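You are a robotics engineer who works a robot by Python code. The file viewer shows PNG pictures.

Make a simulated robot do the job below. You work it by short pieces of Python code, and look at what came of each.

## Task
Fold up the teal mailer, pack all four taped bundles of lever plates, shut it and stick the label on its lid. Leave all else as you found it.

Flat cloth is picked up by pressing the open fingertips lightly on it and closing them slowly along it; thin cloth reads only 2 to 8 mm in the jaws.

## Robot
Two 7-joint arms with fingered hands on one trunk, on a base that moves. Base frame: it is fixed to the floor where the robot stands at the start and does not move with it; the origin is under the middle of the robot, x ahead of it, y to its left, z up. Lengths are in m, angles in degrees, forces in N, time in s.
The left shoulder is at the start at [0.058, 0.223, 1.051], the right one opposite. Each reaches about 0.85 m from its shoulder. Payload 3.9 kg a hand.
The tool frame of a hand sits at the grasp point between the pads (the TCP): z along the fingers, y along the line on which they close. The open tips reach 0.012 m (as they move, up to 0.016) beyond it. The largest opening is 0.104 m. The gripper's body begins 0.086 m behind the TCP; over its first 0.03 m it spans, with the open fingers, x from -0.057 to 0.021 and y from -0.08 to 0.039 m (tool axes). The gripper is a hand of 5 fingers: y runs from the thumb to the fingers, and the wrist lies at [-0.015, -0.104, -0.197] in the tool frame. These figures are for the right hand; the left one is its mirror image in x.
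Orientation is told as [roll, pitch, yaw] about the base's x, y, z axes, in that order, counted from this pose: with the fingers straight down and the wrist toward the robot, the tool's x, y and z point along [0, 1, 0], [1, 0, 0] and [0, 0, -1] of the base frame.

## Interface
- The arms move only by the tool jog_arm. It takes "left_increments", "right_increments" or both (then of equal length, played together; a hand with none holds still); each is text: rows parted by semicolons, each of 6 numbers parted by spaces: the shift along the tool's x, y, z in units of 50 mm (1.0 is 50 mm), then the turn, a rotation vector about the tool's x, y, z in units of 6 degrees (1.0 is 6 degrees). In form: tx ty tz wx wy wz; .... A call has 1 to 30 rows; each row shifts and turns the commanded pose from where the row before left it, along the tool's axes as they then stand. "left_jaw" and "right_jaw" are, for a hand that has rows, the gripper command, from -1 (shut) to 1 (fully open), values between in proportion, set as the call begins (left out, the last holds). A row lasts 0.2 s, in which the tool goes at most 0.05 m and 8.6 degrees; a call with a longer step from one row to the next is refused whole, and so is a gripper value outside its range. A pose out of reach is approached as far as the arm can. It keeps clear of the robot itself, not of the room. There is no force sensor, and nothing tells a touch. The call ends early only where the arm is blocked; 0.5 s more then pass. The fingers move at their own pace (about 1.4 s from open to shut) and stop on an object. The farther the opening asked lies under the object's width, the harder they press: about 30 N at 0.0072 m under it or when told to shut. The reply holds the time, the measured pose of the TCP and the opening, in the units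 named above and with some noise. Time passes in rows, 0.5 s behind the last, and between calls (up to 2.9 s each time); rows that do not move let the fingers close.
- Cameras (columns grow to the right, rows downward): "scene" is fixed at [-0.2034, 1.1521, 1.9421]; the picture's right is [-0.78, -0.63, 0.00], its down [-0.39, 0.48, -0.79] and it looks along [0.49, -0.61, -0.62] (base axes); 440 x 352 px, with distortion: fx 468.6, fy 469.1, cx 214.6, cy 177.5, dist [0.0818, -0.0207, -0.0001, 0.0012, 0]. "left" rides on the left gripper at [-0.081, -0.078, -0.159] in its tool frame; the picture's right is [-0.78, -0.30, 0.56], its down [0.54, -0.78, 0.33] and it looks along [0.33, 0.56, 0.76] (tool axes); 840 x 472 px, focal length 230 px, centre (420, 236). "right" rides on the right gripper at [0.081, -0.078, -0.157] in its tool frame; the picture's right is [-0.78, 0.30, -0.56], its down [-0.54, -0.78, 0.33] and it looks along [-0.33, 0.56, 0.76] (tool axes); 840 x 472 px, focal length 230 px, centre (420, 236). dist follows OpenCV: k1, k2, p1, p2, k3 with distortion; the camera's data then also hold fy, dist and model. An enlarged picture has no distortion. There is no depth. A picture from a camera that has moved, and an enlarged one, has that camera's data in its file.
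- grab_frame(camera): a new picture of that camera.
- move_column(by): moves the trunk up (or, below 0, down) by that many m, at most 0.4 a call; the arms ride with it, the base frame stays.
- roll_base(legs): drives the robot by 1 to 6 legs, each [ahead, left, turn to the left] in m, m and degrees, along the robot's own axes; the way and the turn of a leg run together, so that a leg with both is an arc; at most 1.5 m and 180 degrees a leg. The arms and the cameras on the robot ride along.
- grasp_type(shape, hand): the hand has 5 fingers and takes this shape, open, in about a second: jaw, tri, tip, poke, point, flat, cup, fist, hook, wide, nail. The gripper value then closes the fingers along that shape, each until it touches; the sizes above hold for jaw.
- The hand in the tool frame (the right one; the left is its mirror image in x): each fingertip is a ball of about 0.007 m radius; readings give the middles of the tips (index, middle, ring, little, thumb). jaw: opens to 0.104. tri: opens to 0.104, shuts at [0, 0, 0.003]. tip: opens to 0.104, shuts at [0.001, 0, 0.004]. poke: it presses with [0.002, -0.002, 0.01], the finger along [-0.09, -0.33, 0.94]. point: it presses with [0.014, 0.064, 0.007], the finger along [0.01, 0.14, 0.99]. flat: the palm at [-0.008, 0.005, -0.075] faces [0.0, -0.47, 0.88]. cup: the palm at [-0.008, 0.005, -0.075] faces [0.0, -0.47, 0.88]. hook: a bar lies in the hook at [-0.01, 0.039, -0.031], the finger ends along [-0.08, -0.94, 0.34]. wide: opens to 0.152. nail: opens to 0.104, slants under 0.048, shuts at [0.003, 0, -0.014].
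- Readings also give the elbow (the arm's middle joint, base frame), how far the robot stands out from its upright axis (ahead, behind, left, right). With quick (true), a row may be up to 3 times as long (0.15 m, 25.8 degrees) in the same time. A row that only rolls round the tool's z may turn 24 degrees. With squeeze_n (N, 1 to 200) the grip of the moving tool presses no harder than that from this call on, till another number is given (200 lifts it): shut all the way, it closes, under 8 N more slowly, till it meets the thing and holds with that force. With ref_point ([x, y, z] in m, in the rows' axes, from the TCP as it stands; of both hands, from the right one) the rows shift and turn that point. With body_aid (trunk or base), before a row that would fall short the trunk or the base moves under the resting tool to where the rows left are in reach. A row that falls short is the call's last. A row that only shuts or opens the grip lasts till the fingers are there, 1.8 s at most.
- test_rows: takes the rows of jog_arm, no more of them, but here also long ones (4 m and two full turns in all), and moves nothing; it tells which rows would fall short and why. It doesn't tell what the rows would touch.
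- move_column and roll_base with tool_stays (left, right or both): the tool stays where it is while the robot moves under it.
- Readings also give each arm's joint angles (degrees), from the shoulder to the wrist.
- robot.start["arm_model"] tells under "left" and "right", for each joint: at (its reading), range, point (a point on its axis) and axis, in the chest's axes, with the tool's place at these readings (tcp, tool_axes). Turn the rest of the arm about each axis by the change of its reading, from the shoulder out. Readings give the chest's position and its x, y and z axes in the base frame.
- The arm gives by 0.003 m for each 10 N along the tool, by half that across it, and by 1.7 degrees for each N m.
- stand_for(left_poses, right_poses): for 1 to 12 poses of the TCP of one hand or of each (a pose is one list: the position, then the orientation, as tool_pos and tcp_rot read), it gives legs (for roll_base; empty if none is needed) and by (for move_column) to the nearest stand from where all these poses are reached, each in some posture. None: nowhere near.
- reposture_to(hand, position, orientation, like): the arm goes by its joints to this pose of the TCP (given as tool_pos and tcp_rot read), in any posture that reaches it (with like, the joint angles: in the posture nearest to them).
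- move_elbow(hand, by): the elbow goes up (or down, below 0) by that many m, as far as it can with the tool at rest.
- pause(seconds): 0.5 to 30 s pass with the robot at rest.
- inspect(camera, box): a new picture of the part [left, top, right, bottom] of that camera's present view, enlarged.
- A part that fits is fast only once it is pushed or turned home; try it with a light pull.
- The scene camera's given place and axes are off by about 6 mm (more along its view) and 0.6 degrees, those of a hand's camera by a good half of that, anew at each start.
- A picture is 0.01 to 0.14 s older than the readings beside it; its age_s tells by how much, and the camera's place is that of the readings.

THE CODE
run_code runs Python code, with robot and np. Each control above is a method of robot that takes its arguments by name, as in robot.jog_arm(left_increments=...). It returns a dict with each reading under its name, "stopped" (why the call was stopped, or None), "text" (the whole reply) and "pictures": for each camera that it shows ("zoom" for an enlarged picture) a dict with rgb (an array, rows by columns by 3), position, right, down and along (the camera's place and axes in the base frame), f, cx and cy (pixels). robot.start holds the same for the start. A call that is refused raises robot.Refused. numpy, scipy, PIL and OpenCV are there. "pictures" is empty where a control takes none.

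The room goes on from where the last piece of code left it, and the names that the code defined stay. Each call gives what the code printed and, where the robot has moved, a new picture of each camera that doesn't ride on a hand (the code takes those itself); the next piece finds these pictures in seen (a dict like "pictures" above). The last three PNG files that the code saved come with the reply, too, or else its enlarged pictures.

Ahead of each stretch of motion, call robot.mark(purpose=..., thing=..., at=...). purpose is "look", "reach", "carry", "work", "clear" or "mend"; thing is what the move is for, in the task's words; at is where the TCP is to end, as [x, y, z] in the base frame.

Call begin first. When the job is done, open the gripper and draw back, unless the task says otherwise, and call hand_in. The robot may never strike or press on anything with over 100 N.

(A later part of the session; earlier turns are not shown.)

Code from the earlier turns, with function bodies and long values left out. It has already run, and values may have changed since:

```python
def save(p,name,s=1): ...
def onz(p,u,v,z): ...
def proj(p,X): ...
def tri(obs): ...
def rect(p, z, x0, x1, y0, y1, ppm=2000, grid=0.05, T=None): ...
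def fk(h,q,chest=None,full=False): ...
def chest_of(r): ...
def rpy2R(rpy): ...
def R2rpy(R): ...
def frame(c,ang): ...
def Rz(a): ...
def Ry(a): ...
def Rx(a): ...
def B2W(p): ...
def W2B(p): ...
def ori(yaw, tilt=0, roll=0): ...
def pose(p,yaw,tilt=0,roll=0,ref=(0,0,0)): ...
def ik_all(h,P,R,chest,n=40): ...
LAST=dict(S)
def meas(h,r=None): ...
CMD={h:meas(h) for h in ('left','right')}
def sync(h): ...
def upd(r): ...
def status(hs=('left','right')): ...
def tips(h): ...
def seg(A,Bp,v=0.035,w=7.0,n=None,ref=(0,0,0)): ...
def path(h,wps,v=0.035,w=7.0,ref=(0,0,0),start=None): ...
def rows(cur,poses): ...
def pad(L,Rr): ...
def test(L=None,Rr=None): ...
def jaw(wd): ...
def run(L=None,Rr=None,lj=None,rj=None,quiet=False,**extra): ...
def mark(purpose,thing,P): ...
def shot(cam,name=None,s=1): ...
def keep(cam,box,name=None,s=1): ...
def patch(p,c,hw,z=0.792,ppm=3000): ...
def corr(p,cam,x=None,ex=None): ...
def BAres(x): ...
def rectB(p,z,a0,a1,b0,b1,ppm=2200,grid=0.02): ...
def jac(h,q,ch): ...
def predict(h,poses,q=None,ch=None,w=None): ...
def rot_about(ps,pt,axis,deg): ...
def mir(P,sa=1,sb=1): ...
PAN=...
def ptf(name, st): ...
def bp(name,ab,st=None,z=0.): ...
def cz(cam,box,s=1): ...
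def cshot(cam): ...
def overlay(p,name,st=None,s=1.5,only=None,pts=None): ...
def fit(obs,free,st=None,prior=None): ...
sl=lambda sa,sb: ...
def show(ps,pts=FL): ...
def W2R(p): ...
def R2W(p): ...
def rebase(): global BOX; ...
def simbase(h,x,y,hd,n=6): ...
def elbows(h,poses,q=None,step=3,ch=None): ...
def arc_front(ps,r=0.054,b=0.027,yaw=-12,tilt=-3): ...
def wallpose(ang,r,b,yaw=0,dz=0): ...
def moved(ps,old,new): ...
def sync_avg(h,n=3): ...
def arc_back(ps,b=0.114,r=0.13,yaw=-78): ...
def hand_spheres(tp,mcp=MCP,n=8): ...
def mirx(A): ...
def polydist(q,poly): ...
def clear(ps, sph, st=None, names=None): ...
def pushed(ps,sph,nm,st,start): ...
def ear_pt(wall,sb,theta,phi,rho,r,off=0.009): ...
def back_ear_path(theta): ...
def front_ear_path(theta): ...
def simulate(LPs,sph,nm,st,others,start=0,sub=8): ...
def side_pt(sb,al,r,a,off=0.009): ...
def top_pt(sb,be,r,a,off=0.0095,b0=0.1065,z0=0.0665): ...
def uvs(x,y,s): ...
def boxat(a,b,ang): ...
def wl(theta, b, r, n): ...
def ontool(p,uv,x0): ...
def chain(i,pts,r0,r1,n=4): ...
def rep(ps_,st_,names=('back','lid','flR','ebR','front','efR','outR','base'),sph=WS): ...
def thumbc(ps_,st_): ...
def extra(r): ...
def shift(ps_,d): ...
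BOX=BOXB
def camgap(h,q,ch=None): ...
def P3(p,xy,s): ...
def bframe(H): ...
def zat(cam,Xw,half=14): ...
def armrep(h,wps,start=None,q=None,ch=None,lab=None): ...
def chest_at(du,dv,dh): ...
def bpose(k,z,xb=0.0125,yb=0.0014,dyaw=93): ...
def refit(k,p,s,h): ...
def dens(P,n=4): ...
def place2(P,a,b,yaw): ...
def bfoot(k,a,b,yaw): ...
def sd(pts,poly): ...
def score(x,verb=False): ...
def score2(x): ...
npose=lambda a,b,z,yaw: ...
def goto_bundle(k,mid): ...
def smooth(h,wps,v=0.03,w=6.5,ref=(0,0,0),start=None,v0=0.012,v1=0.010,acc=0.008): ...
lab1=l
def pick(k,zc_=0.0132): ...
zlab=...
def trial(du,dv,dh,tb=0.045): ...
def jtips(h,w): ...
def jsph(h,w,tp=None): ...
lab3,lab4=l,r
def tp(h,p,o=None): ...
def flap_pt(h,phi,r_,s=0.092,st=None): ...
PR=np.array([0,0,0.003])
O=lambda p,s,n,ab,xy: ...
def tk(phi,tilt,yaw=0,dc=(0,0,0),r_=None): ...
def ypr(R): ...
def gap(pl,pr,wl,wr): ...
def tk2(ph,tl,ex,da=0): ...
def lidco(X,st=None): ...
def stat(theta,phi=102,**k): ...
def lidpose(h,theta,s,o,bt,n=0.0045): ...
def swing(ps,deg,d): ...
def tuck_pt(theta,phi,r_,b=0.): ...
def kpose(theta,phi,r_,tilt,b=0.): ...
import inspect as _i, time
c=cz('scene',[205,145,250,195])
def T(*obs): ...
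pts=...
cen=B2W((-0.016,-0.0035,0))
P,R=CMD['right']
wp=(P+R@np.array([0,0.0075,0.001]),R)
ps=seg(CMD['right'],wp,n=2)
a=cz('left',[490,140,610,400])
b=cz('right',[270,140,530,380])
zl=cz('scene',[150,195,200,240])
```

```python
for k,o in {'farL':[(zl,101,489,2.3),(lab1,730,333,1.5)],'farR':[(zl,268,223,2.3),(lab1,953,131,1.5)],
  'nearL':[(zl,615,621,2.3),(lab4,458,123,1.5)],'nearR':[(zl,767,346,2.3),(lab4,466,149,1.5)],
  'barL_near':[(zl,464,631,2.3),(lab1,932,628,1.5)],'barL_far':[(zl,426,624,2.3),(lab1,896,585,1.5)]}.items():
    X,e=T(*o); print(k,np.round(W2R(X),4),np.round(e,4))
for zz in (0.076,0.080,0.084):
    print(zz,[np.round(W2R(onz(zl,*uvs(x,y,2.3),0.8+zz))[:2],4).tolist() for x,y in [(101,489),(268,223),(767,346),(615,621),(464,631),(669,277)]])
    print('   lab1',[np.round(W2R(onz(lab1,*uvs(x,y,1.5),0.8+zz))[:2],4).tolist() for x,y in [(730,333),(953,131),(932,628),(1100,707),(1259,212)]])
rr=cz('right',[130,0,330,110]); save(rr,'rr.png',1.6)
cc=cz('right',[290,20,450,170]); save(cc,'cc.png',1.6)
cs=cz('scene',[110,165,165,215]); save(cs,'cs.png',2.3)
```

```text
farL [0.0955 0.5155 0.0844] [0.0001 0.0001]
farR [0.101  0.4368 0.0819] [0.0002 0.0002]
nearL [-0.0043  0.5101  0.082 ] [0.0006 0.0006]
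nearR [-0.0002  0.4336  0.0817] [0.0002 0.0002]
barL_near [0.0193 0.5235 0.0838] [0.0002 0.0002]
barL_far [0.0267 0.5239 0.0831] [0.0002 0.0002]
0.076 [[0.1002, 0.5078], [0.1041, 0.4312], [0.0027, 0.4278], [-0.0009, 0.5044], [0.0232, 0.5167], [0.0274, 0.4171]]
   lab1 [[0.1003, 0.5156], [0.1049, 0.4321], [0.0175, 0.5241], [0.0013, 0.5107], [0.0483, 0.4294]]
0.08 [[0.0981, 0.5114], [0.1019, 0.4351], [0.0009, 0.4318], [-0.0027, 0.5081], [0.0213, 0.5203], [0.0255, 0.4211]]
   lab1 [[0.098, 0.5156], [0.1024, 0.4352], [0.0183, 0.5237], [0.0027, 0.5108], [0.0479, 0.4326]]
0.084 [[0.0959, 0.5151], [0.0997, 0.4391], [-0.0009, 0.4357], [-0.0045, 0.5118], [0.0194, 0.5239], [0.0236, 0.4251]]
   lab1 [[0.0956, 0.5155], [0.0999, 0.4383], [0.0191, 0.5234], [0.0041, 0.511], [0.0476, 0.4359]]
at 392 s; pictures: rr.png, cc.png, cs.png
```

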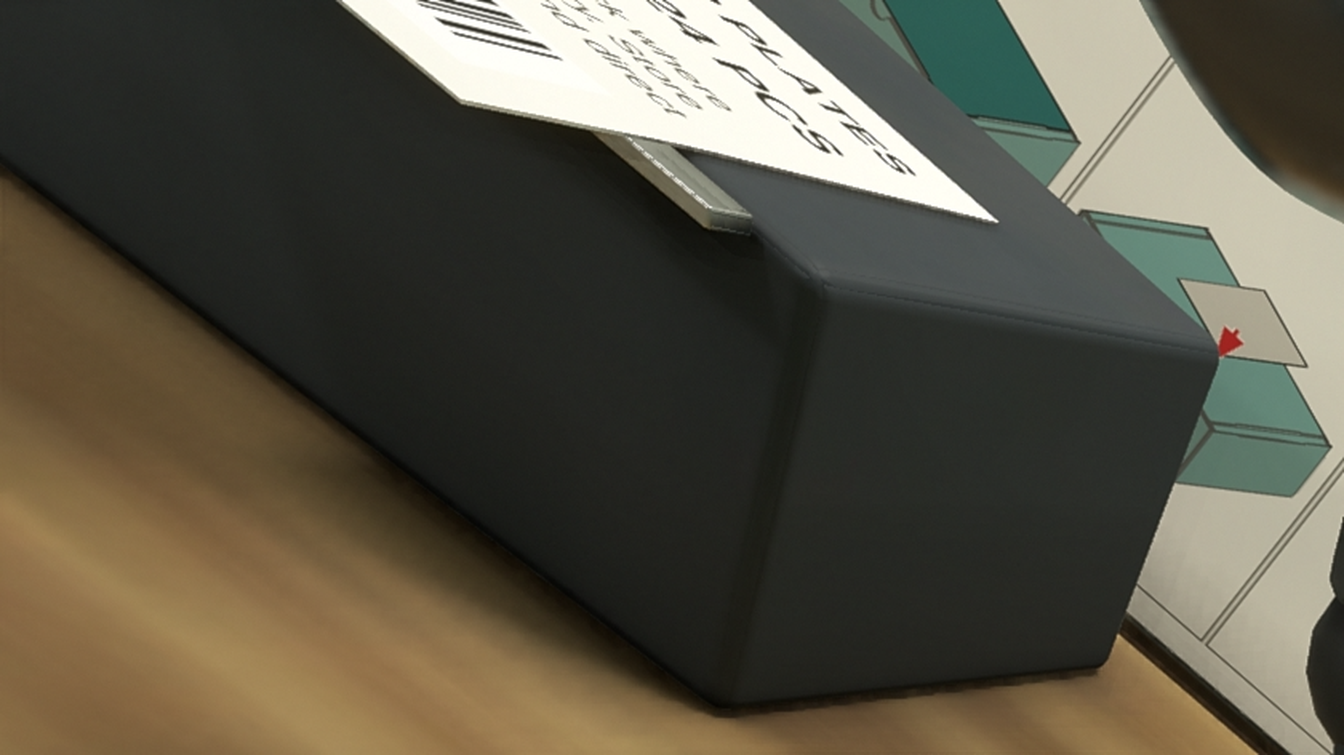

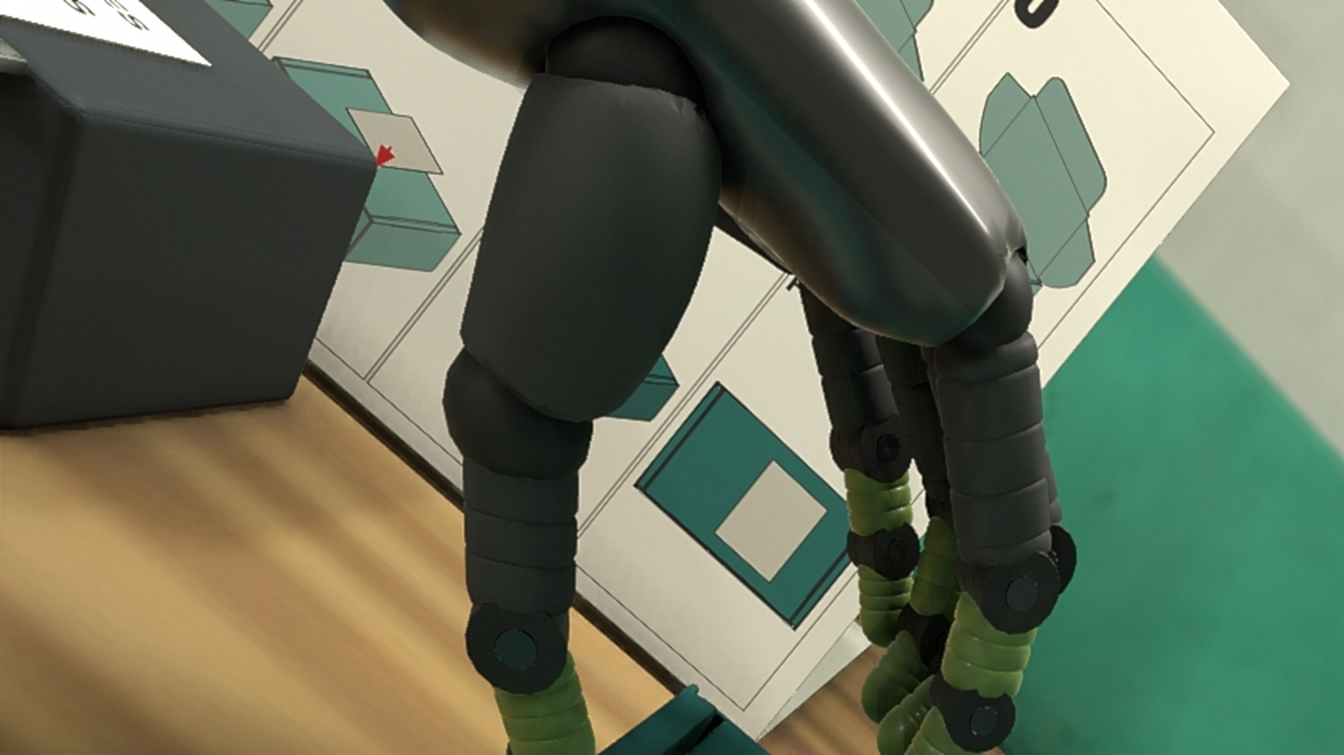

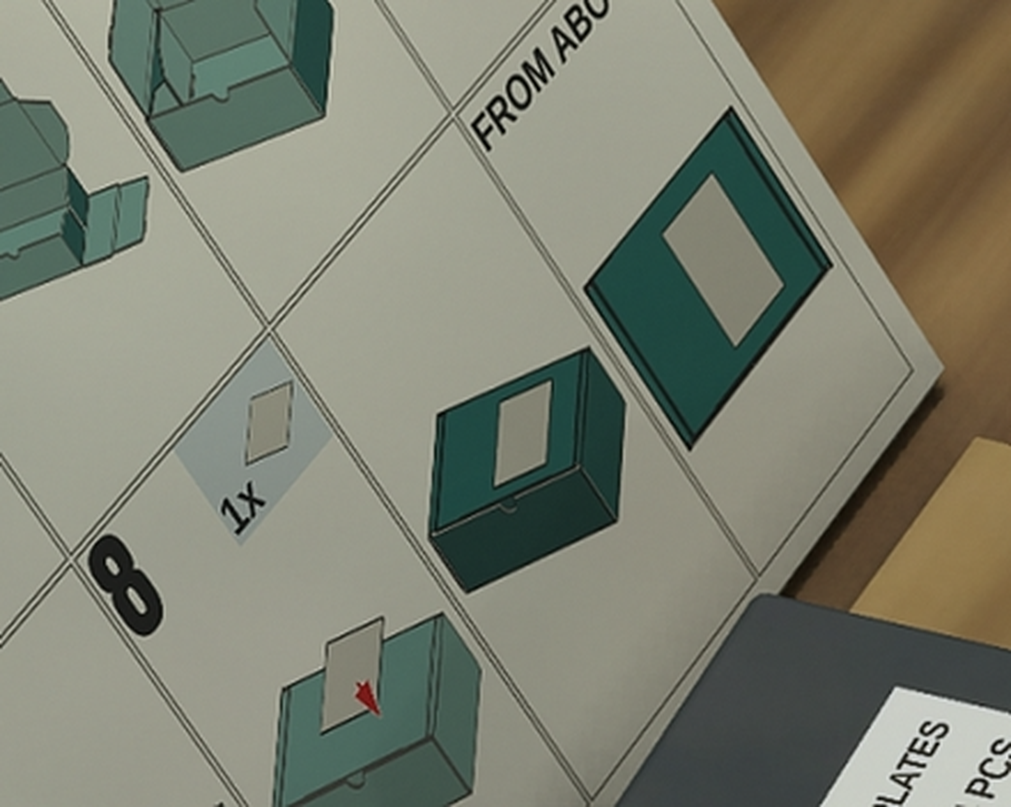

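```python
import cv2
from PIL import Image
cs2=cz('scene',[138,168,160,196]); save(cs2,'cs2.png',2.3)
src=np.float32([(585,287),(731,106),(832,266),(690,450)])
Wb,Db=0.220,0.1415
dst=np.float32([(0,0),(Wb,0),(Wb,Db),(0,Db)])
H=cv2.getPerspectiveTransform(src,dst*1000)
lab=cv2.perspectiveTransform(np.float32([[(663,235),(713,172),(785,286),(736,349)]]),H)[0]
print(lab, lab.mean(0)-np.array([Wb,Db])*500)
im=np.array(Image.fromarray(cs['rgb']).resize((int(440*2.3),int(351*2.3)),Image.LANCZOS))
H2=cv2.getPerspectiveTransform(src,np.float32(dst*3000+[150,250]))
Image.fromarray(cv2.warpPerspective(im,H2,(1000,800))).save('rectc.png')
for k,v in PAN.items(): print(k,v)
```

```text
[[ 92.0381  21.6779]
 [168.4177  21.3902]
 [168.1605 121.5955]
 [ 92.2016 121.5459]] [20.2045  0.8024]
base (None, None, [(0.0695, 0.1085), (-0.0695, 0.1085), (-0.0695, -0.1085), (0.0695, -0.1085)])
front ('base', ((-0.0695, 0), (0, 1, 0)), [(-0.0695, 0.1055), (-0.1355, 0.1055), (-0.1355, 0.011), (-0.128, 0.007), (-0.125, 0), (-0.128, -0.007), (-0.1355, -0.011), (-0.1355, -0.1055), (-0.0695, -0.1055)])
back ('base', ((0.0695, 0), (0, -1, 0)), [(0.0695, 0.1055), (0.1345, 0.1055), (0.1345, -0.1055), (0.0695, -0.1055)])
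lid ('back', ((0.1345, 0), (0, -1, 0)), [(0.1345, 0.0975), (0.27, 0.0975), (0.27, -0.0975), (0.1345, -0.0975)])
tuck ('lid', ((0.27, 0), (0, -1, 0)), [(0.27, 0.093), (0.311, 0.093), (0.324, 0.088), (0.3295, 0.075), (0.3295, -0.075), (0.324, -0.088), (0.311, -0.093), (0.27, -0.093)])
ebL ('back', ((0, 0.1055), (1, 0, 0)), [(0.0725, 0.1055), (0.0725, 0.166), (0.077, 0.1705), (0.117, 0.1705), (0.129, 0.146), (0.1325, 0.1055)])
efL ('front', ((0, 0.1055), (1, 0, 0)), [(-0.0725, 0.1055), (-0.0725, 0.166), (-0.077, 0.1705), (-0.117, 0.1705), (-0.129, 0.146), (-0.1325, 0.1055)])
flL ('lid', ((0, 0.0975), (1, 0, 0)), [(0.137, 0.0975), (0.14, 0.11), (0.149, 0.123), (0.168, 0.139), (0.195, 0.1535), (0.246, 0.1535), (0.263, 0.0975)])
outL ('base', ((0, 0.1085), (1, 0, 0)), [(0.071, 0.1085), (0.071, 0.1745), (-0.071, 0.1745), (-0.071, 0.1085)])
strL ('outL', ((0, 0.1745), (1, 0, 0)), [(0.067, 0.1745), (0.067, 0.1805), (-0.067, 0.1805), (-0.067, 0.1745)])
inL ('strL', ((0, 0.1805), (1, 0, 0)), [(0.067, 0.1805), (0.064, 0.2445), (-0.064, 0.2445), (-0.067, 0.1805)])
ebR ('back', ((0, -0.1055), (-1, 0, 0)), [(0.0725, -0.1055), (0.0725, -0.166), (0.077, -0.1705), (0.117, -0.1705), (0.129, -0.146), (0.1325, -0.1055)])
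efR ('front', ((0, -0.1055), (-1, 0, 0)), [(-0.0725, -0.1055), (-0.0725, -0.166), (-0.077, -0.1705), (-0.117, -0.1705), (-0.129, -0.146), (-0.1325, -0.1055)])
flR ('lid', ((0, -0.0975), (-1, 0, 0)), [(0.137, -0.0975), (0.14, -0.11), (0.149, -0.123), (0.168, -0.139), (0.195, -0.1535), (0.246, -0.1535), (0.263, -0.0975)])
outR ('base', ((0, -0.1085), (-1, 0, 0)), [(0.071, -0.1085), (0.071, -0.1745), (-0.071, -0.1745), (-0.071, -0.1085)])
strR ('outR', ((0, -0.1745), (-1, 0, 0)), [(0.067, -0.1745), (0.067, -0.1805), (-0.067, -0.1805), (-0.067, -0.1745)])
inR ('strR', ((0, -0.1805), (-1, 0, 0)), [(0.067, -0.1805), (0.064, -0.2445), (-0.064, -0.2445), (-0.067, -0.1805)])
at 392 s; pictures: cs2.png, rectc.png
```

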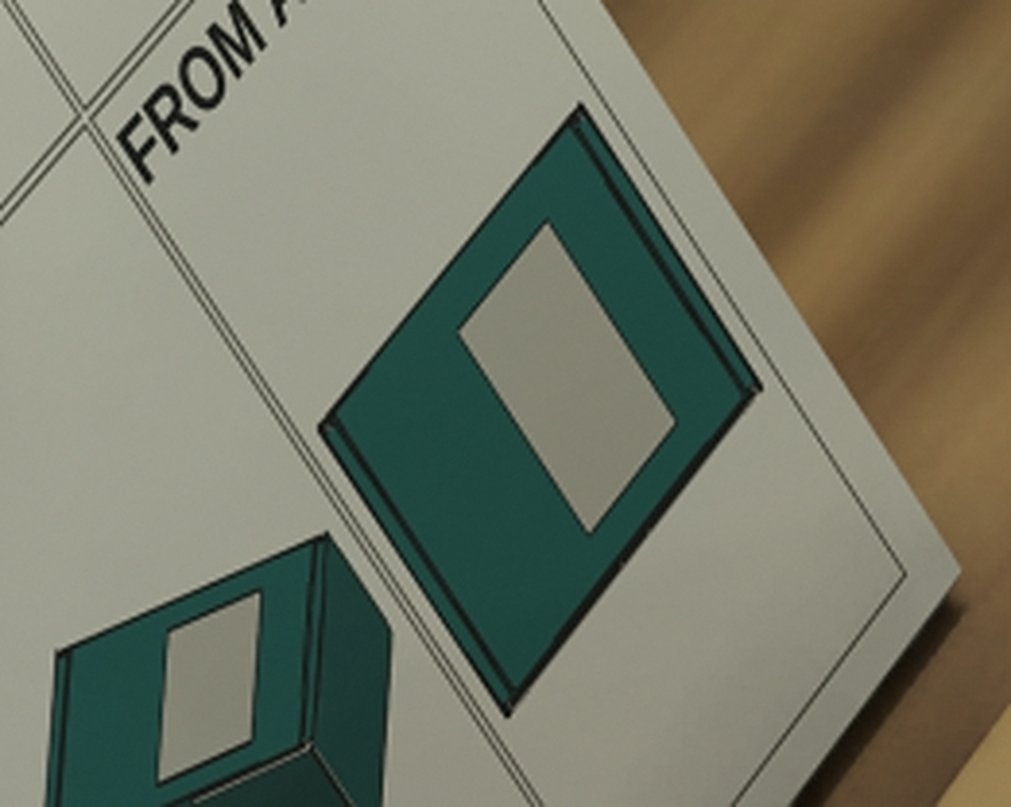

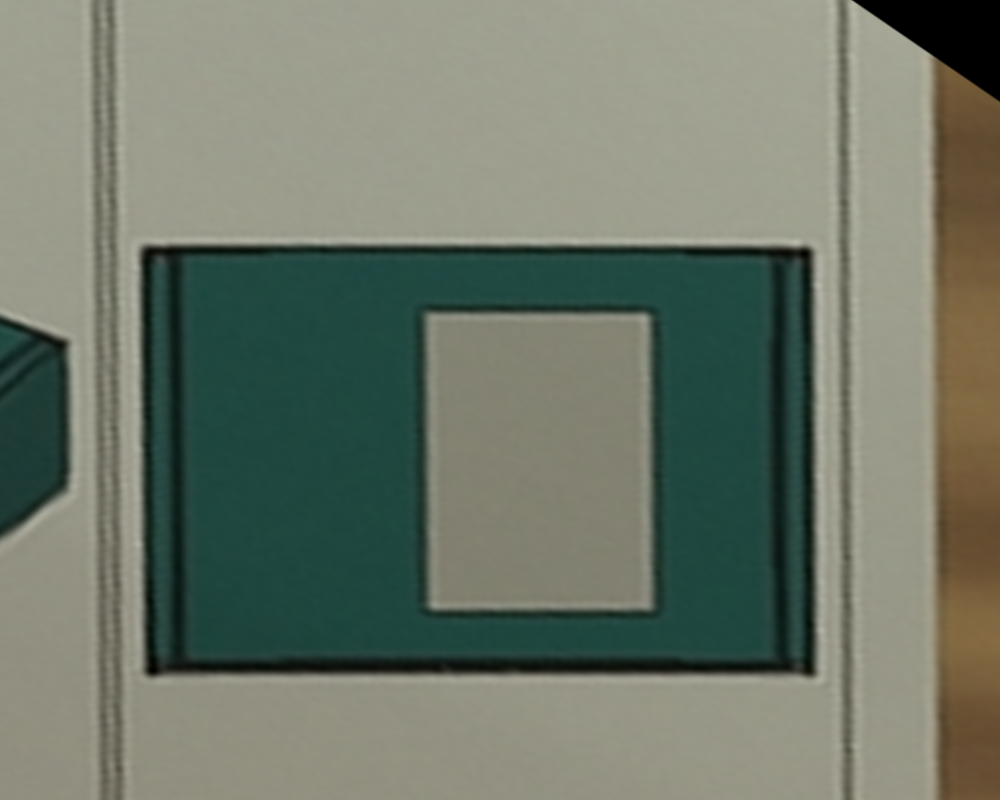

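```python
LC={}
for k,o in {'farL':[(zl,101,489,2.3),(lab1,730,333,1.5)],'farR':[(zl,268,223,2.3),(lab1,953,131,1.5),(rr,998,221,1.6)],
  'nearL':[(zl,615,621,2.3),(lab4,458,123,1.5)],'nearR':[(zl,767,346,2.3),(rr,462,102,1.6)],'barR':[(zl,669,277,2.3),(rr,711,210,1.6)]}.items():
    X,e=T(*o); LC[k]=X; print(k,np.round(W2R(X),4),np.round(W2B(X),4),np.round(e,4))
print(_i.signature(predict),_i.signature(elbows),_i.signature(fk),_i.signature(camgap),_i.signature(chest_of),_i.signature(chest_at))
GR=W2B((LC['nearL']+LC['nearR'])/2)+np.array([0.012,0,0]); print(GR)
for yaw in (0,-20,-35,-50,-65):
    print('yaw',yaw)
    w0=pose((-0.02,0.14,0.13),-58,35,-8,ref=PR)
    d=np.array([np.cos(np.radians(yaw)),np.sin(np.radians(yaw)),0])
    wA=pose(GR-0.05*d+[0,0,0.01],yaw,62,0,ref=PR); wB=pose(GR,yaw,65,0,ref=PR)
    wC=pose((-0.05,0.15,0.14),yaw,60,0,ref=PR); wD=pose((-0.04,-0.02,0.09),yaw,52,0,ref=PR)
    armrep('left',[w0,wA,wB,wC,wD])
```

```text
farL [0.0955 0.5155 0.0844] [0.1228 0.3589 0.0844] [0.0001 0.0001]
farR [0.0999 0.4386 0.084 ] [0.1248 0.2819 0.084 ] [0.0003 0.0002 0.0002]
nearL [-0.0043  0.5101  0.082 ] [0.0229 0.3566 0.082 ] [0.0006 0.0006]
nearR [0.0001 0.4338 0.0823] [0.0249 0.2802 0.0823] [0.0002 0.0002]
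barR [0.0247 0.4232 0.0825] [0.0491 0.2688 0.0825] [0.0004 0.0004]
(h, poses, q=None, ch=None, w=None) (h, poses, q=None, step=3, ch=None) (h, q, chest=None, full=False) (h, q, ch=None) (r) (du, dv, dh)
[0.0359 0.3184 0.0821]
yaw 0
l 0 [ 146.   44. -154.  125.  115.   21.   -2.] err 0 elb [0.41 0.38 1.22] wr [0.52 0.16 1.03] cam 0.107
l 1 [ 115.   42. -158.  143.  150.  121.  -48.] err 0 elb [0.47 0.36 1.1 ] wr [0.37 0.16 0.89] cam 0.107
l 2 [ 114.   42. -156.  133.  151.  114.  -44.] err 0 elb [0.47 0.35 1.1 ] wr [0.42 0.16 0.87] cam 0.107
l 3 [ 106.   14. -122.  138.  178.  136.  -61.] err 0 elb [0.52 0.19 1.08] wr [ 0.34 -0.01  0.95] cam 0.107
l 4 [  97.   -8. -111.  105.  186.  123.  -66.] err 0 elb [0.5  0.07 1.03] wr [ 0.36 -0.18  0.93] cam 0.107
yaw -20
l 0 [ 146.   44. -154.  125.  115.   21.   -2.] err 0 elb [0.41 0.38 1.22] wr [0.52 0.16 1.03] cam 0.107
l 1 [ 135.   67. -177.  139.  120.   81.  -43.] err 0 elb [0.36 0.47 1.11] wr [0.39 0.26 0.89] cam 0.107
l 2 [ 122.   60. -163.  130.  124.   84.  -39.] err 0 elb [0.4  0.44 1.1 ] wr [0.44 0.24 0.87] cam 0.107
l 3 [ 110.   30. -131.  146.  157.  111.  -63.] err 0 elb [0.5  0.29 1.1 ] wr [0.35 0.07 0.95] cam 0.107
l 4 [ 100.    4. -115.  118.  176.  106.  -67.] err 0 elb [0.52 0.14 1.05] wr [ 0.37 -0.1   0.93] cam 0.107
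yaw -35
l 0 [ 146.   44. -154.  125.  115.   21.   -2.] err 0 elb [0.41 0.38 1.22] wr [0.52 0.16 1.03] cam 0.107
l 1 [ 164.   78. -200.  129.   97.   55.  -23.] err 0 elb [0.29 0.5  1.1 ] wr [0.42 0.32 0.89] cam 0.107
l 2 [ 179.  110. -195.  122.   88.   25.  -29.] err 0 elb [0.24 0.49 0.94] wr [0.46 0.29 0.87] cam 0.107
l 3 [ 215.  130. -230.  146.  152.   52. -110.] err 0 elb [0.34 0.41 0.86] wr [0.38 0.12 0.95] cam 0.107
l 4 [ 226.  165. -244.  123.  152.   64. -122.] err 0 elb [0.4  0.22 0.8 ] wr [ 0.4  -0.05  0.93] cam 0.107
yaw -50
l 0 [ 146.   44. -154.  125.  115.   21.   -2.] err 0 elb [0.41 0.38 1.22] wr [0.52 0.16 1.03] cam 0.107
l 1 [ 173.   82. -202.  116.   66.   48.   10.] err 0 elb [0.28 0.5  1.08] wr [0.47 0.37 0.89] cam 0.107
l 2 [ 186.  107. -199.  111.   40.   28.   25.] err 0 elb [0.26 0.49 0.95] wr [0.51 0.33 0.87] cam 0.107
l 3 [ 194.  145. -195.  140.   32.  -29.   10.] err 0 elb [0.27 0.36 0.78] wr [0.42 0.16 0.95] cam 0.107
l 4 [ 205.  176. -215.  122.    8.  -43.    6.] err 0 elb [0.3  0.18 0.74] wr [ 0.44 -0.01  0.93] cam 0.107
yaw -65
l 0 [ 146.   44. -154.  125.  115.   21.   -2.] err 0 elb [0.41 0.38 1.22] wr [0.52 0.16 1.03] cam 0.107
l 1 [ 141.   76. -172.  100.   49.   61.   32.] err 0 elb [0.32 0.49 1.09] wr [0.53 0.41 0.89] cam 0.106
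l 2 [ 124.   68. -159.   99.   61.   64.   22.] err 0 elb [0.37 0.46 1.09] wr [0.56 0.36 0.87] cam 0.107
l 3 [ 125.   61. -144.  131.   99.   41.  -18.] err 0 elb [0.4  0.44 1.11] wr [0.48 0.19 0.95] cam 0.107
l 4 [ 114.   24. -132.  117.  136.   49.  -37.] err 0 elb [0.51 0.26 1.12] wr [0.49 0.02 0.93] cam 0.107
at 392 s; pictures: none, as the robot has not moved
```

```python
print([j['range'] for j in robot.start['arm_model']['left']['joints']] if 'joints' in robot.start['arm_model']['left'] else robot.start['arm_model']['left'])
for yaw in (-25,-40,-55):
    print('yaw',yaw)
    w0=pose((0.0,0.13,0.125),-58,32,-10,ref=PR)
    d=np.array([np.cos(np.radians(yaw)),np.sin(np.radians(yaw)),0])
    w0b=pose((-0.035,0.25,0.125),(yaw-55)/2,50,-3,ref=PR)
    wA=pose(GR-0.04*d+[0,0,0.004],yaw,63,0,ref=PR); wB=pose(GR,yaw,65,0,ref=PR)
    wB2=pose(GR+[-0.03,0,0.03],yaw,65,0,ref=PR)
    wC=pose((-0.03,0.15,0.13),yaw,60,0,ref=PR); wD=pose((-0.04,-0.02,0.095),yaw,52,0,ref=PR)
    ps=path('left',[w0,w0b,wA,wB,wB2,wC,wD],v=0.04,w=7.5) if 'v' in _i.signature(path).parameters else None
    print(len(ps)); elbows('left',ps,step=3)
    test(ps[:30],None)
```

```text
{'at': [87.19, 16.44, -42.63, 97.62, 41.46, -115.28, 48.96], 'range': [[-66.0, 170.0], [-23.0, 147.0], [-147.0, 147.0], [2.0, 144.0], [-164.0, 164.0], [-115.0, 115.0], [-172.0, 172.0]], 'point': [[0.0379, 0.155, 0.0002], [0.0379, 0.2245, 0.0001], [0.132, 0.2523, -0.0044], [0.3563, 0.3041, -0.0003], [0.3852, 0.2421, 0.071], [0.4051, 0.1022, 0.2204], [0.4452, 0.1022, 0.1827]], 'axis': [[-0.0002, -1.0, 0.0013], [0.0471, 0.0013, 0.9989], [-0.9581, -0.2827, 0.0456], [0.1759, -0.7067, -0.6853], [-0.0968, 0.6804, -0.7264], [-0.5168, -0.6581, -0.5476], [-0.7278, 0.0009, 0.6858]], 'slides': [False, False, False, False, False, False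, False], 'tcp': [0.5413, 0.087, 0.0436], 'tool_axes': [[-0.0007, 1.0, -0.0021], [0.9857, 0.001, 0.1686], [0.1686, -0.0019, -0.9857]]}
yaw -25
23
l 0 [ 134.   41. -142.  114.  110.   10.    8.] elbow uvz 0.45 0.35 1.19 wrist 0.57 0.13 1.02
l 3 [ 151.   50. -165.  133.  126.   34.  -19.] elbow uvz 0.38 0.41 1.21 wrist 0.48 0.2 1.01
l 6 [ 152.   66. -182.  140.  120.   56.  -36.] elbow uvz 0.34 0.47 1.15 wrist 0.41 0.25 0.94
l 9 [ 128.   70. -167.  131.  115.   72.  -38.] elbow uvz 0.36 0.47 1.09 wrist 0.42 0.27 0.88
l 12 [ 134.   73. -169.  136.  116.   69.  -42.] elbow uvz 0.34 0.48 1.09 wrist 0.41 0.26 0.9
l 15 [ 118.   50. -148.  143.  138.   89.  -55.] elbow uvz 0.44 0.39 1.11 wrist 0.39 0.16 0.92
l 18 [ 110.   29. -130.  139.  158.  101.  -61.] elbow uvz 0.51 0.28 1.09 wrist 0.38 0.05 0.94
l 21 [ 104.   12. -119.  126.  171.  101.  -64.] elbow uvz 0.52 0.18 1.07 wrist 0.38 -0.05 0.94
l 22 [ 102.    7. -117.  120.  175.  100.  -65.] elbow uvz 0.52 0.15 1.06 wrist 0.38 -0.08 0.94
TEST: every row is in reach
yaw -40
23
l 0 [ 134.   41. -142.  114.  110.   10.    8.] elbow uvz 0.45 0.35 1.19 wrist 0.57 0.13 1.02
l 3 [ 149.   54. -162.  130.  117.   27.  -13.] elbow uvz 0.38 0.42 1.19 wrist 0.49 0.21 1.01
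l 6 [ 165.   79. -187.  133.  100.   34.  -21.] elbow uvz 0.29 0.5 1.1 wrist 0.44 0.28 0.94
l 9 [ 172.  100. -193.  121.   77.   32.  -12.] elbow uvz 0.25 0.5 0.99 wrist 0.46 0.32 0.88
l 12 [ 161.   98. -180.  127.   85.   31.  -19.] elbow uvz 0.24 0.51 1.0 wrist 0.45 0.31 0.9
l 15 [ 201.  113. -215.  137.  134.   28.  -78.] elbow uvz 0.29 0.47 0.92 wrist 0.43 0.2 0.92
l 18 [ 222.  132. -236.  138.  155.   46. -108.] elbow uvz 0.37 0.39 0.86 wrist 0.42 0.1 0.94
l 21 [ 229.  153. -245.  128.  157.   58. -117.] elbow uvz 0.41 0.28 0.83 wrist 0.41 -0.0 0.94
l 22 [ 231.  160. -247.  124.  157.   60. -119.] elbow uvz 0.42 0.25 0.82 wrist 0.41 -0.04 0.94
TEST: every row is in reach
yaw -55
23
l 0 [ 134.   41. -142.  114.  110.   10.    8.] elbow uvz 0.45 0.35 1.19 wrist 0.57 0.13 1.02
l 3 [ 144.   60. -155.  127.  105.   20.   -5.] elbow uvz 0.37 0.44 1.16 wrist 0.51 0.22 1.01
l 6 [ 164.   90. -178.  125.   55.   21.   21.] elbow uvz 0.27 0.51 1.04 wrist 0.47 0.31 0.94
l 9 [ 178.  109. -186.  109.   17.   32.   49.] elbow uvz 0.24 0.49 0.94 wrist 0.51 0.36 0.88
l 12 [ 171.  109. -178.  116.   21.   27.   46.] elbow uvz 0.23 0.49 0.95 wrist 0.49 0.34 0.9
l 15 [ 193.  117. -198.  128.   17.    3.   43.] elbow uvz 0.27 0.47 0.9 wrist 0.47 0.24 0.92
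l 18 [ 211.  133. -216.  132.   13.  -20.   39.] elbow uvz 0.33 0.4 0.84 wrist 0.46 0.14 0.94
l 21 [ 219.  153. -227.  125.    7.  -35.   34.] elbow uvz 0.37 0.29 0.8 wrist 0.46 0.04 0.94
l 22 [ 221.  159. -230.  122.    4.  -39.   33.] elbow uvz 0.38 0.26 0.79 wrist 0.46 0.0 0.94
TEST: every row is in reach
at 392 s; pictures: scene
```

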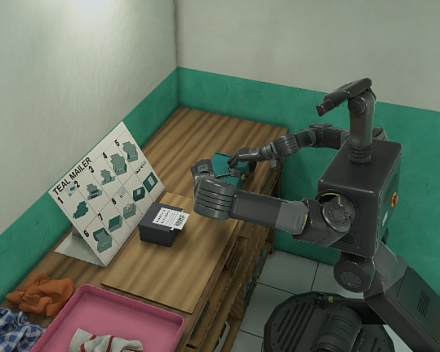

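```python
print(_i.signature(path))
def lpose(p,yaw,tilt,slope=0,rollb=0):
    R=ori(yaw,tilt,0)
    Rb=Rz(BOX['ang'])
    R=Rb@Ry(slope)@Rx(rollb)@Rb.T@R
    return (B2W(p)-R@np.array(PR),R)
pl=lpose((-0.037,-0.02,0.092),-40,65,16)
print(ypr(pl[1]))
S=jsph('left',0.0)
low=sorted([(W2B(pl[0]+pl[1]@c)[2]-r_,i,np.round(W2B(pl[0]+pl[1]@c),3).tolist()) for i,c,r_ in S])[:6]
print(low)
for yaw,tilt in [(20,0),(35,0),(50,0),(65,0),(50,10)]:
    w=0.02
    I_=np.array(jtips('right',w)[0])
    pw=pose((0.0,-0.07,0.13),yaw*0.7,tilt+5,0,ref=I_)
    pr=pose((0.038,-0.012,0.074),yaw,tilt,0,ref=I_)
    ps=path('right',[pw,pr],v=0.03,w=6)
    print(yaw,tilt,'gap',gap(pl,pr,0.0,w), [np.round(W2B(pr[0]+pr[1]@np.array(t)),3).tolist() for t in jtips('right',w)])
    elbows('right',ps,step=30)
```

```text
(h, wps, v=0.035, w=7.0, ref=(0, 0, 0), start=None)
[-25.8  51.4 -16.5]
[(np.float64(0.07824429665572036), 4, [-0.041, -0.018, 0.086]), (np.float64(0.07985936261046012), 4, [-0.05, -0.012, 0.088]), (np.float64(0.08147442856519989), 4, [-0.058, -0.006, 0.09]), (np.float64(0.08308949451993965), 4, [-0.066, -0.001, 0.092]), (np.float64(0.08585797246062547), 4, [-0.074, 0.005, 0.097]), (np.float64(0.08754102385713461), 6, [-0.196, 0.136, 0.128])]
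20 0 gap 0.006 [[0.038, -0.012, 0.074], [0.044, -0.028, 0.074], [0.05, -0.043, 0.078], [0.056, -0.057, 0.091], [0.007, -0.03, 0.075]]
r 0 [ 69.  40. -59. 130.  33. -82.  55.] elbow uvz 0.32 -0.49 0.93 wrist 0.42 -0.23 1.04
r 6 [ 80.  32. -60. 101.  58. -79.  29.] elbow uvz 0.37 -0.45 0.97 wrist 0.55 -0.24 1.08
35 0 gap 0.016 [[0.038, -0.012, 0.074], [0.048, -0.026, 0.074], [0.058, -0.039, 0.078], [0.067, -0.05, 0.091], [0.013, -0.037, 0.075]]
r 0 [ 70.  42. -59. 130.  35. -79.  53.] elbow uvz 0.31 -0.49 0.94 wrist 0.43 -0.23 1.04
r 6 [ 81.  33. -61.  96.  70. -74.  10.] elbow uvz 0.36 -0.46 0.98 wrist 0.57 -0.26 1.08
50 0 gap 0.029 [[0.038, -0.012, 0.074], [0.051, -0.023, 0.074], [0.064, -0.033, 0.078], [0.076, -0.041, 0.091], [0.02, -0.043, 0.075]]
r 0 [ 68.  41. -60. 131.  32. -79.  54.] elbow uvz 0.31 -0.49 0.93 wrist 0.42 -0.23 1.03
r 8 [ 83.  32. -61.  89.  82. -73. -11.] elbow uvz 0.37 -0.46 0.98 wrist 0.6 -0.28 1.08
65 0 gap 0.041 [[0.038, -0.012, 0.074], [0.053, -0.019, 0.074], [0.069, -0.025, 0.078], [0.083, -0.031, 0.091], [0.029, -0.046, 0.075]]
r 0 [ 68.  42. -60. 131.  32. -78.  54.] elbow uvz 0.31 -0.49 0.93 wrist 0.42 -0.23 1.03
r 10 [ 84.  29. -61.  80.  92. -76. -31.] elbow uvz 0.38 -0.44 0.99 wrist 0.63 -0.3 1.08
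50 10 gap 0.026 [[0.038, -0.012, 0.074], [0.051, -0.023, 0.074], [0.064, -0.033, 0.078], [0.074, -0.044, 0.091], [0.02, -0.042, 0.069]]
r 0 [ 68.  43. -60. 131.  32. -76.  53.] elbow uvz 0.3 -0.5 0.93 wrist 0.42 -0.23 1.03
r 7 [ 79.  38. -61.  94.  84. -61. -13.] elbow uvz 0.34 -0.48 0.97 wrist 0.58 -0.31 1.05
at 392 s; pictures: none, as the robot has not moved
```

```python
WP=0.036
def padto(A,n): return list(A)+[A[-1]]*(n-len(A))
L1=seg(CMD['left'],shift(CMD['left'],(-0.002,0.006,0.026)),n=3)
R1=seg(CMD['right'],shift(CMD['right'],(-0.009,0,0.026)),n=3)
print(np.round(W2B(L1[-1][0]),4),np.round(W2B(R1[-1][0]),4))
GY=-40;GT=58
w0b=pose((-0.02,0.21,0.135),-48,44,-5,ref=PR)
wA=pose((-0.008,0.322,0.090),GY,GT,0,ref=PR)
L2=smooth('left',[w0b,wA],v=0.034,w=6,ref=PR,start=L1[-1])
rw0=pose((-0.02,-0.045,0.135),35,14,0)
rw=pose((0.03,-0.075,0.145),70,8,0)
R2=smooth('right',[rw0,rw],v=0.02,w=7,start=R1[-1])
n=max(len(L2),len(R2)); print(len(L2),len(R2))
L2=padto(L2,n);R2=padto(R2,n)
print([gap(x,y,0.03,WP) for x,y in zip(L2,R2)][:6])
elbows('right',R1+R2,step=4)
test(L1+L2,R1+R2)
```

```text
[0.0171 0.0906 0.1154] [-0.0651  0.0028  0.091 ]
11 11
[0.071, 0.084, 0.111, 0.146, 0.182, 0.217]
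r 0 [ 66.  38. -62. 134.  23. -86.  61.] elbow uvz 0.32 -0.48 0.92 wrist 0.4 -0.2 1.02
r 4 [ 71.  43. -56. 131.  41. -77.  49.] elbow uvz 0.31 -0.5 0.95 wrist 0.42 -0.24 1.06
r 8 [ 79.  46. -53. 108.  80. -65.   3.] elbow uvz 0.31 -0.51 0.98 wrist 0.51 -0.33 1.11
r 12 [ 85.  36. -53.  80. 101. -79. -37.] elbow uvz 0.36 -0.47 1.0 wrist 0.61 -0.37 1.12
r 13 [ 86.  34. -53.  76. 102. -82. -42.] elbow uvz 0.37 -0.47 1.0 wrist 0.62 -0.37 1.13
TEST: every row is in reach
at 392 s; pictures: scene
```

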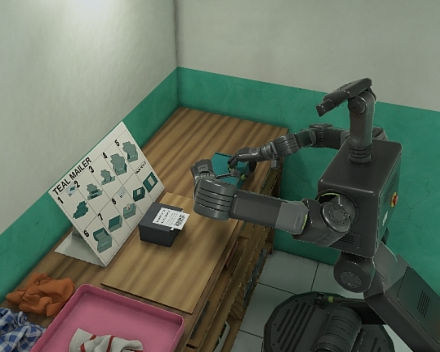

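```python
mark('clear','lid of the teal mailer',R1[-1][0])
run(L1,R1,quiet=True)
print(LAST['stopped'])
if LAST['stopped'] is None:
    mark('reach','label',L2[-1][0])
    run(L2,R2,lj=jaw(0.03),rj=jaw(WP))
z=cz('scene',[140,135,270,245]); save(z,'z.png',2.3)
l=cshot('left'); save(l,'l.png',1.5)
r=cshot('right'); save(r,'r.png',1.5)
```

```text
None
left box [-0.0071  0.3231  0.0909] err mm [ 2.8 -0.5 -0.7] deg [-0.1  0.2 -0.1] w 0.0321 jaw q [116.8, 92.7, -141.1, 128.9, 91.5, 32.4, -22.2] elbow u,v,z 0.25 0.51 1.0411
right box [ 0.0309 -0.0743  0.1441] err mm [ 0.9  0.7 -0.9] deg [-0.1  0.3 -0. ] w 0.0336 jaw q [85.3, 33.9, -52.4, 76.6, 101.6, -82.4, -41.6] elbow u,v,z 0.37 -0.47 1.0021
stopped None t 396.7 base [0.1072, 0.0058, 8.3] chest [0.1225, 0.01, 1.063]
at 397 s; pictures: scene, z.png, l.png, r.png
```

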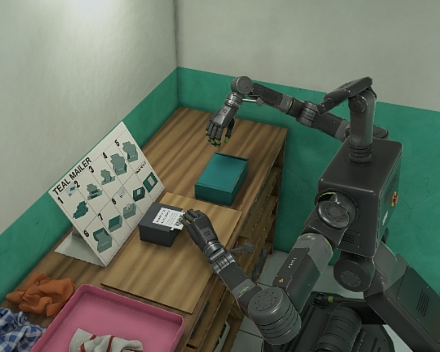

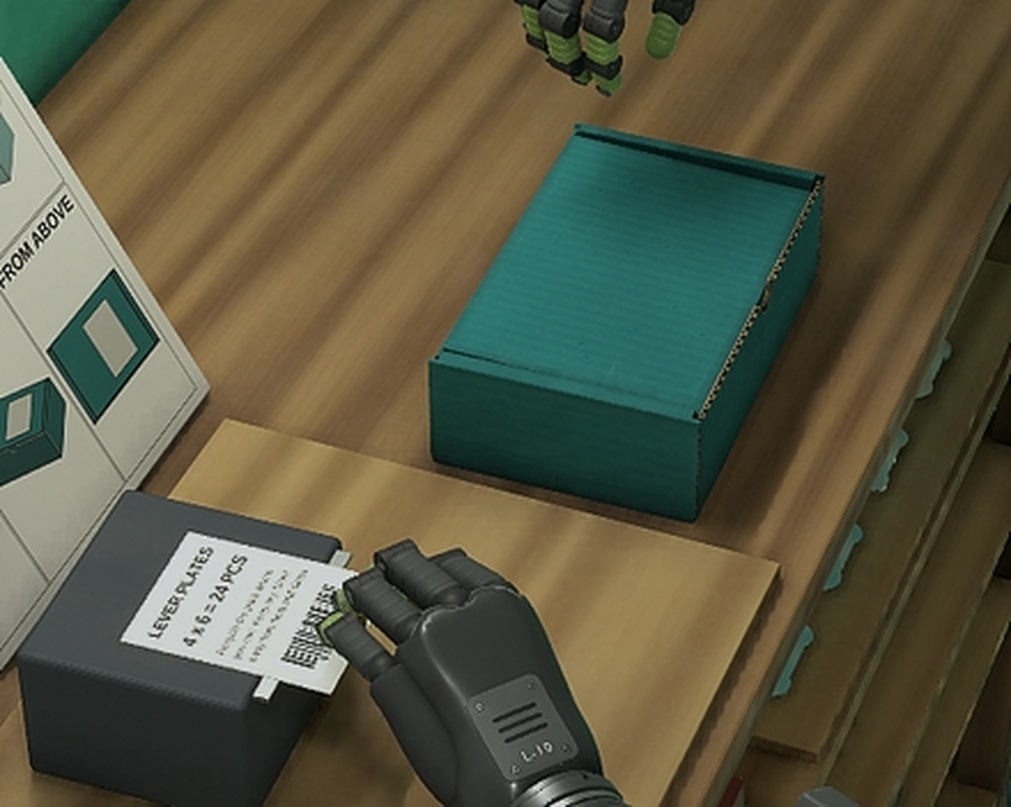

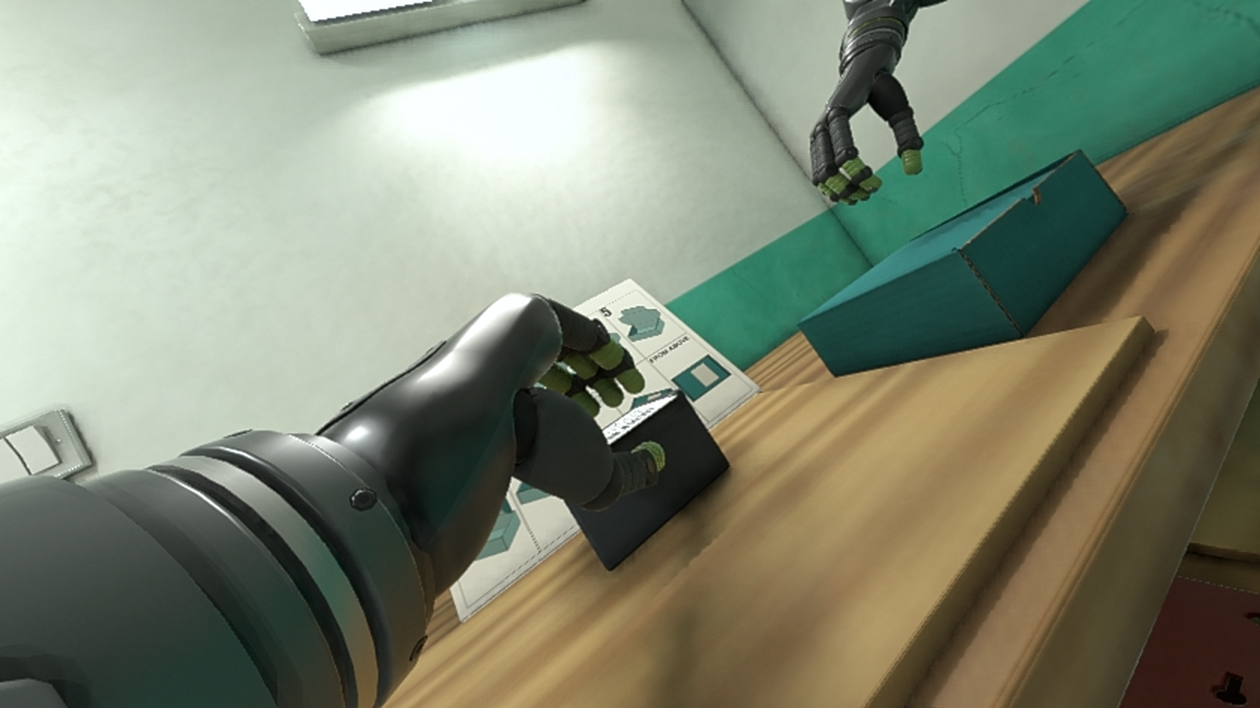

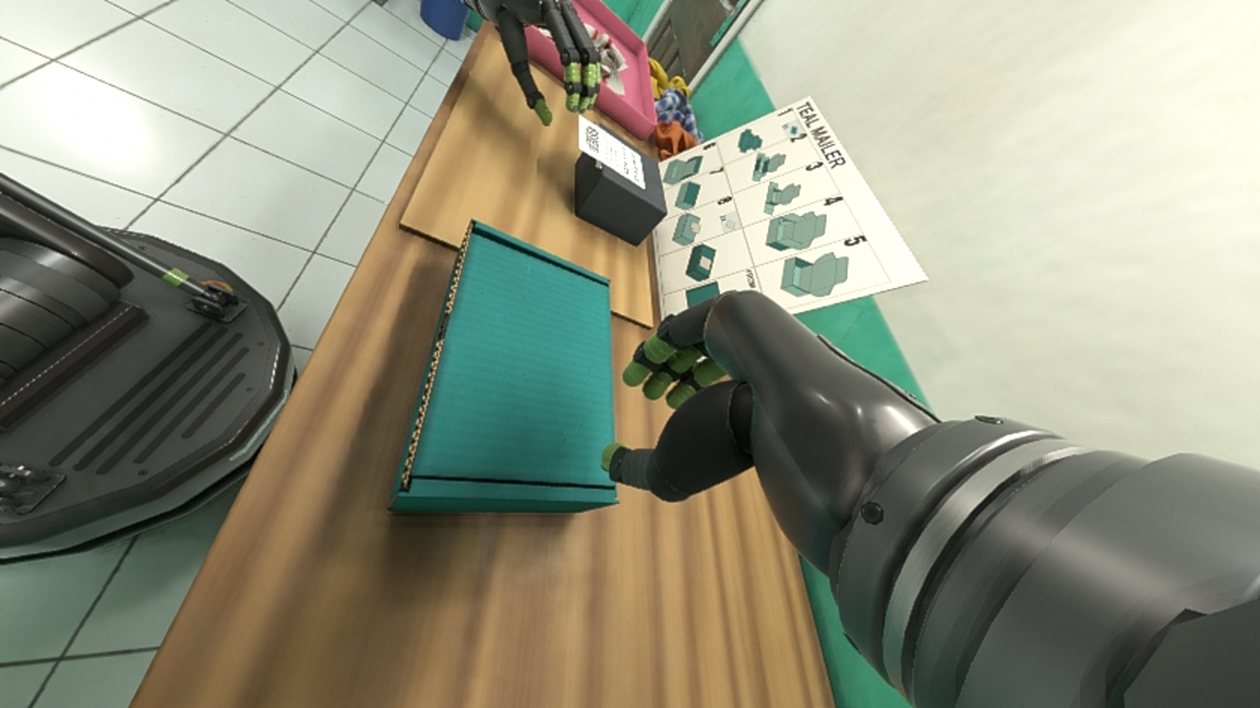

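```python
a=cz('left',[370,220,490,330]); save(a,'a.png',1.5)
b=cz('right',[340,35,450,135]); save(b,'b.png',1.5)
print(tips('left'))
for k in ('nearL','nearR','farR','barR'):
    print(k,np.round(np.array(proj(a,LC[k]))*1.5),np.round(np.array(proj(b,LC[k]))*1.5))
P,R=meas('left')
for t in LAST['left_fingertips']:
    X=P+R@np.array(t); print(np.round(np.array(proj(a,X))*1.5),np.round(np.array(proj(b,X))*1.5))
```

```text
[[ 0.0006  0.3089  0.1072]
 [ 0.0112  0.3219  0.1074]
 [ 0.0196  0.3352  0.1085]
 [ 0.0222  0.3531  0.119 ]
 [-0.0144  0.33    0.07  ]]
nearL [383. 572.] [564. 292.]
nearR [779. 286.] [567. 452.]
farR [593. 340.] [877. 644.]
barR [773. 269.] [649. 530.]
[597. 223.] [531. 243.]
[504. 281.] [570. 243.]
[413. 330.] [601. 234.]
[268. 337.] [631. 169.]
[659. 543.] [414. 297.]
at 397 s; pictures: a.png, b.png
```

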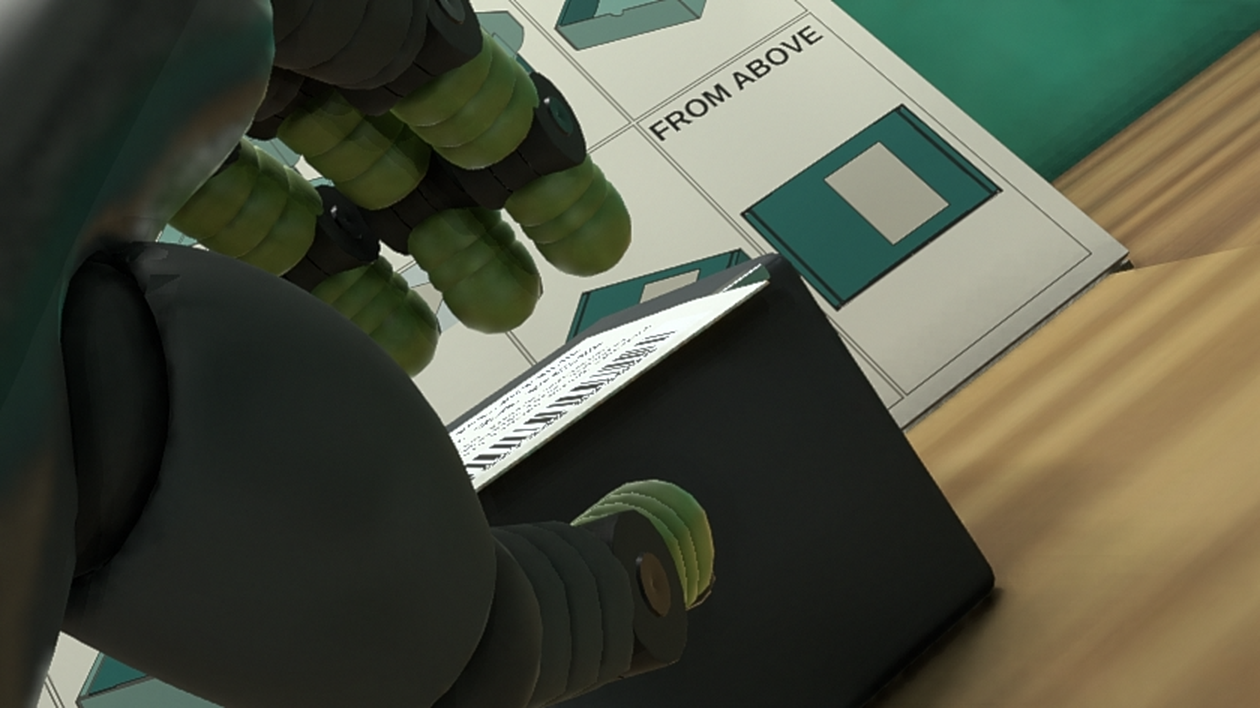

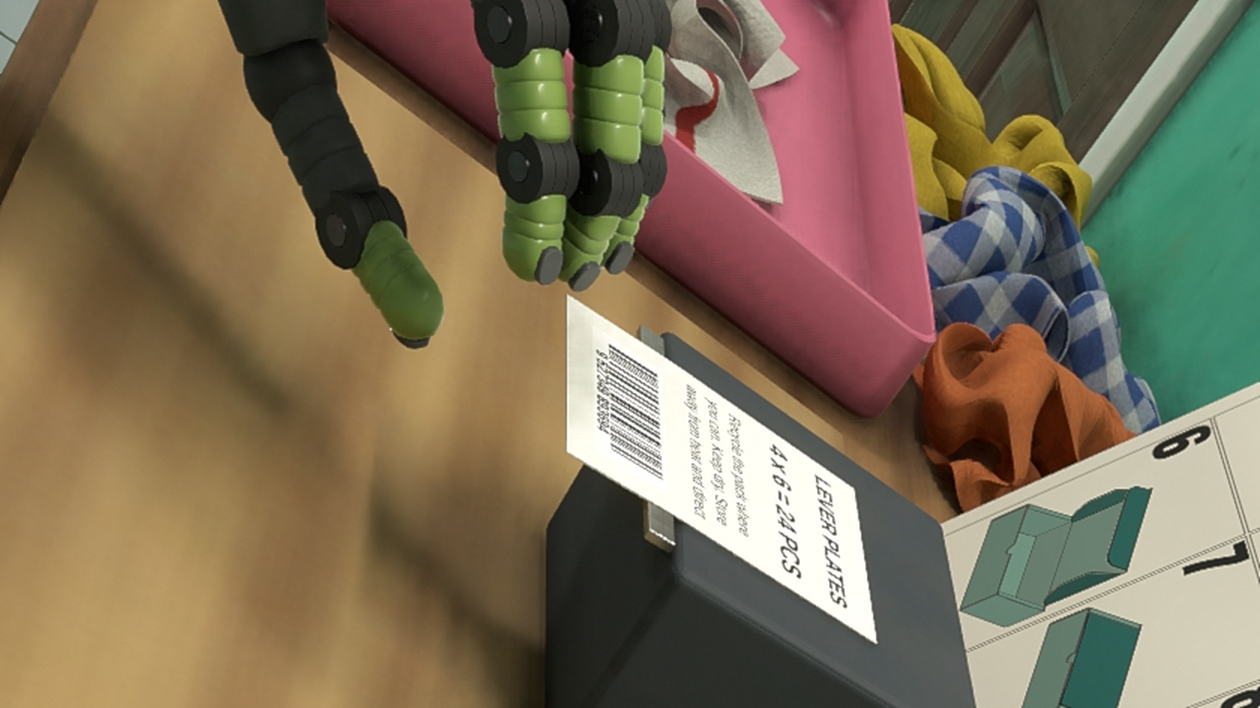

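```python
wB=pose((0.0365,0.318,0.0835),GY,GT,0,ref=PR)
wm=pose((0.012,0.320,0.0855),GY,GT,0,ref=PR)
L3=smooth('left',[wm,wB],v=0.014,v0=0.012,v1=0.006,ref=PR)
print(len(L3))
mark('reach','label',wB[0])
run(L3,None)
print(tips('left'))
P,R=meas('left'); e=W2B(P)-W2B(wB[0]); print('err',e)
a=cz('left',[370,220,490,330]); save(a,'a.png',1.5)
b=cz('right',[340,35,450,135]); save(b,'b.png',1.5)
```

```text
4
left box [0.0362 0.3208 0.0852] err mm [1.7 1.2 0.1] deg [-0.1  0.2 -0.1] w 0.0321 jaw q [110.7, 84.7, -134.2, 121.8, 93.8, 35.2, -18.9] elbow u,v,z 0.3 0.5 1.0506
stopped None t 398.0 base [0.1072, 0.0058, 8.3] chest [0.1241, 0.0106, 1.0606]
[[0.0439 0.3066 0.1015]
 [0.0545 0.3196 0.1017]
 [0.0629 0.3329 0.1028]
 [0.0655 0.3508 0.1133]
 [0.0289 0.3277 0.0643]]
err [0.0017 0.0012 0.0001]
at 398 s; pictures: scene, a.png, b.png
```

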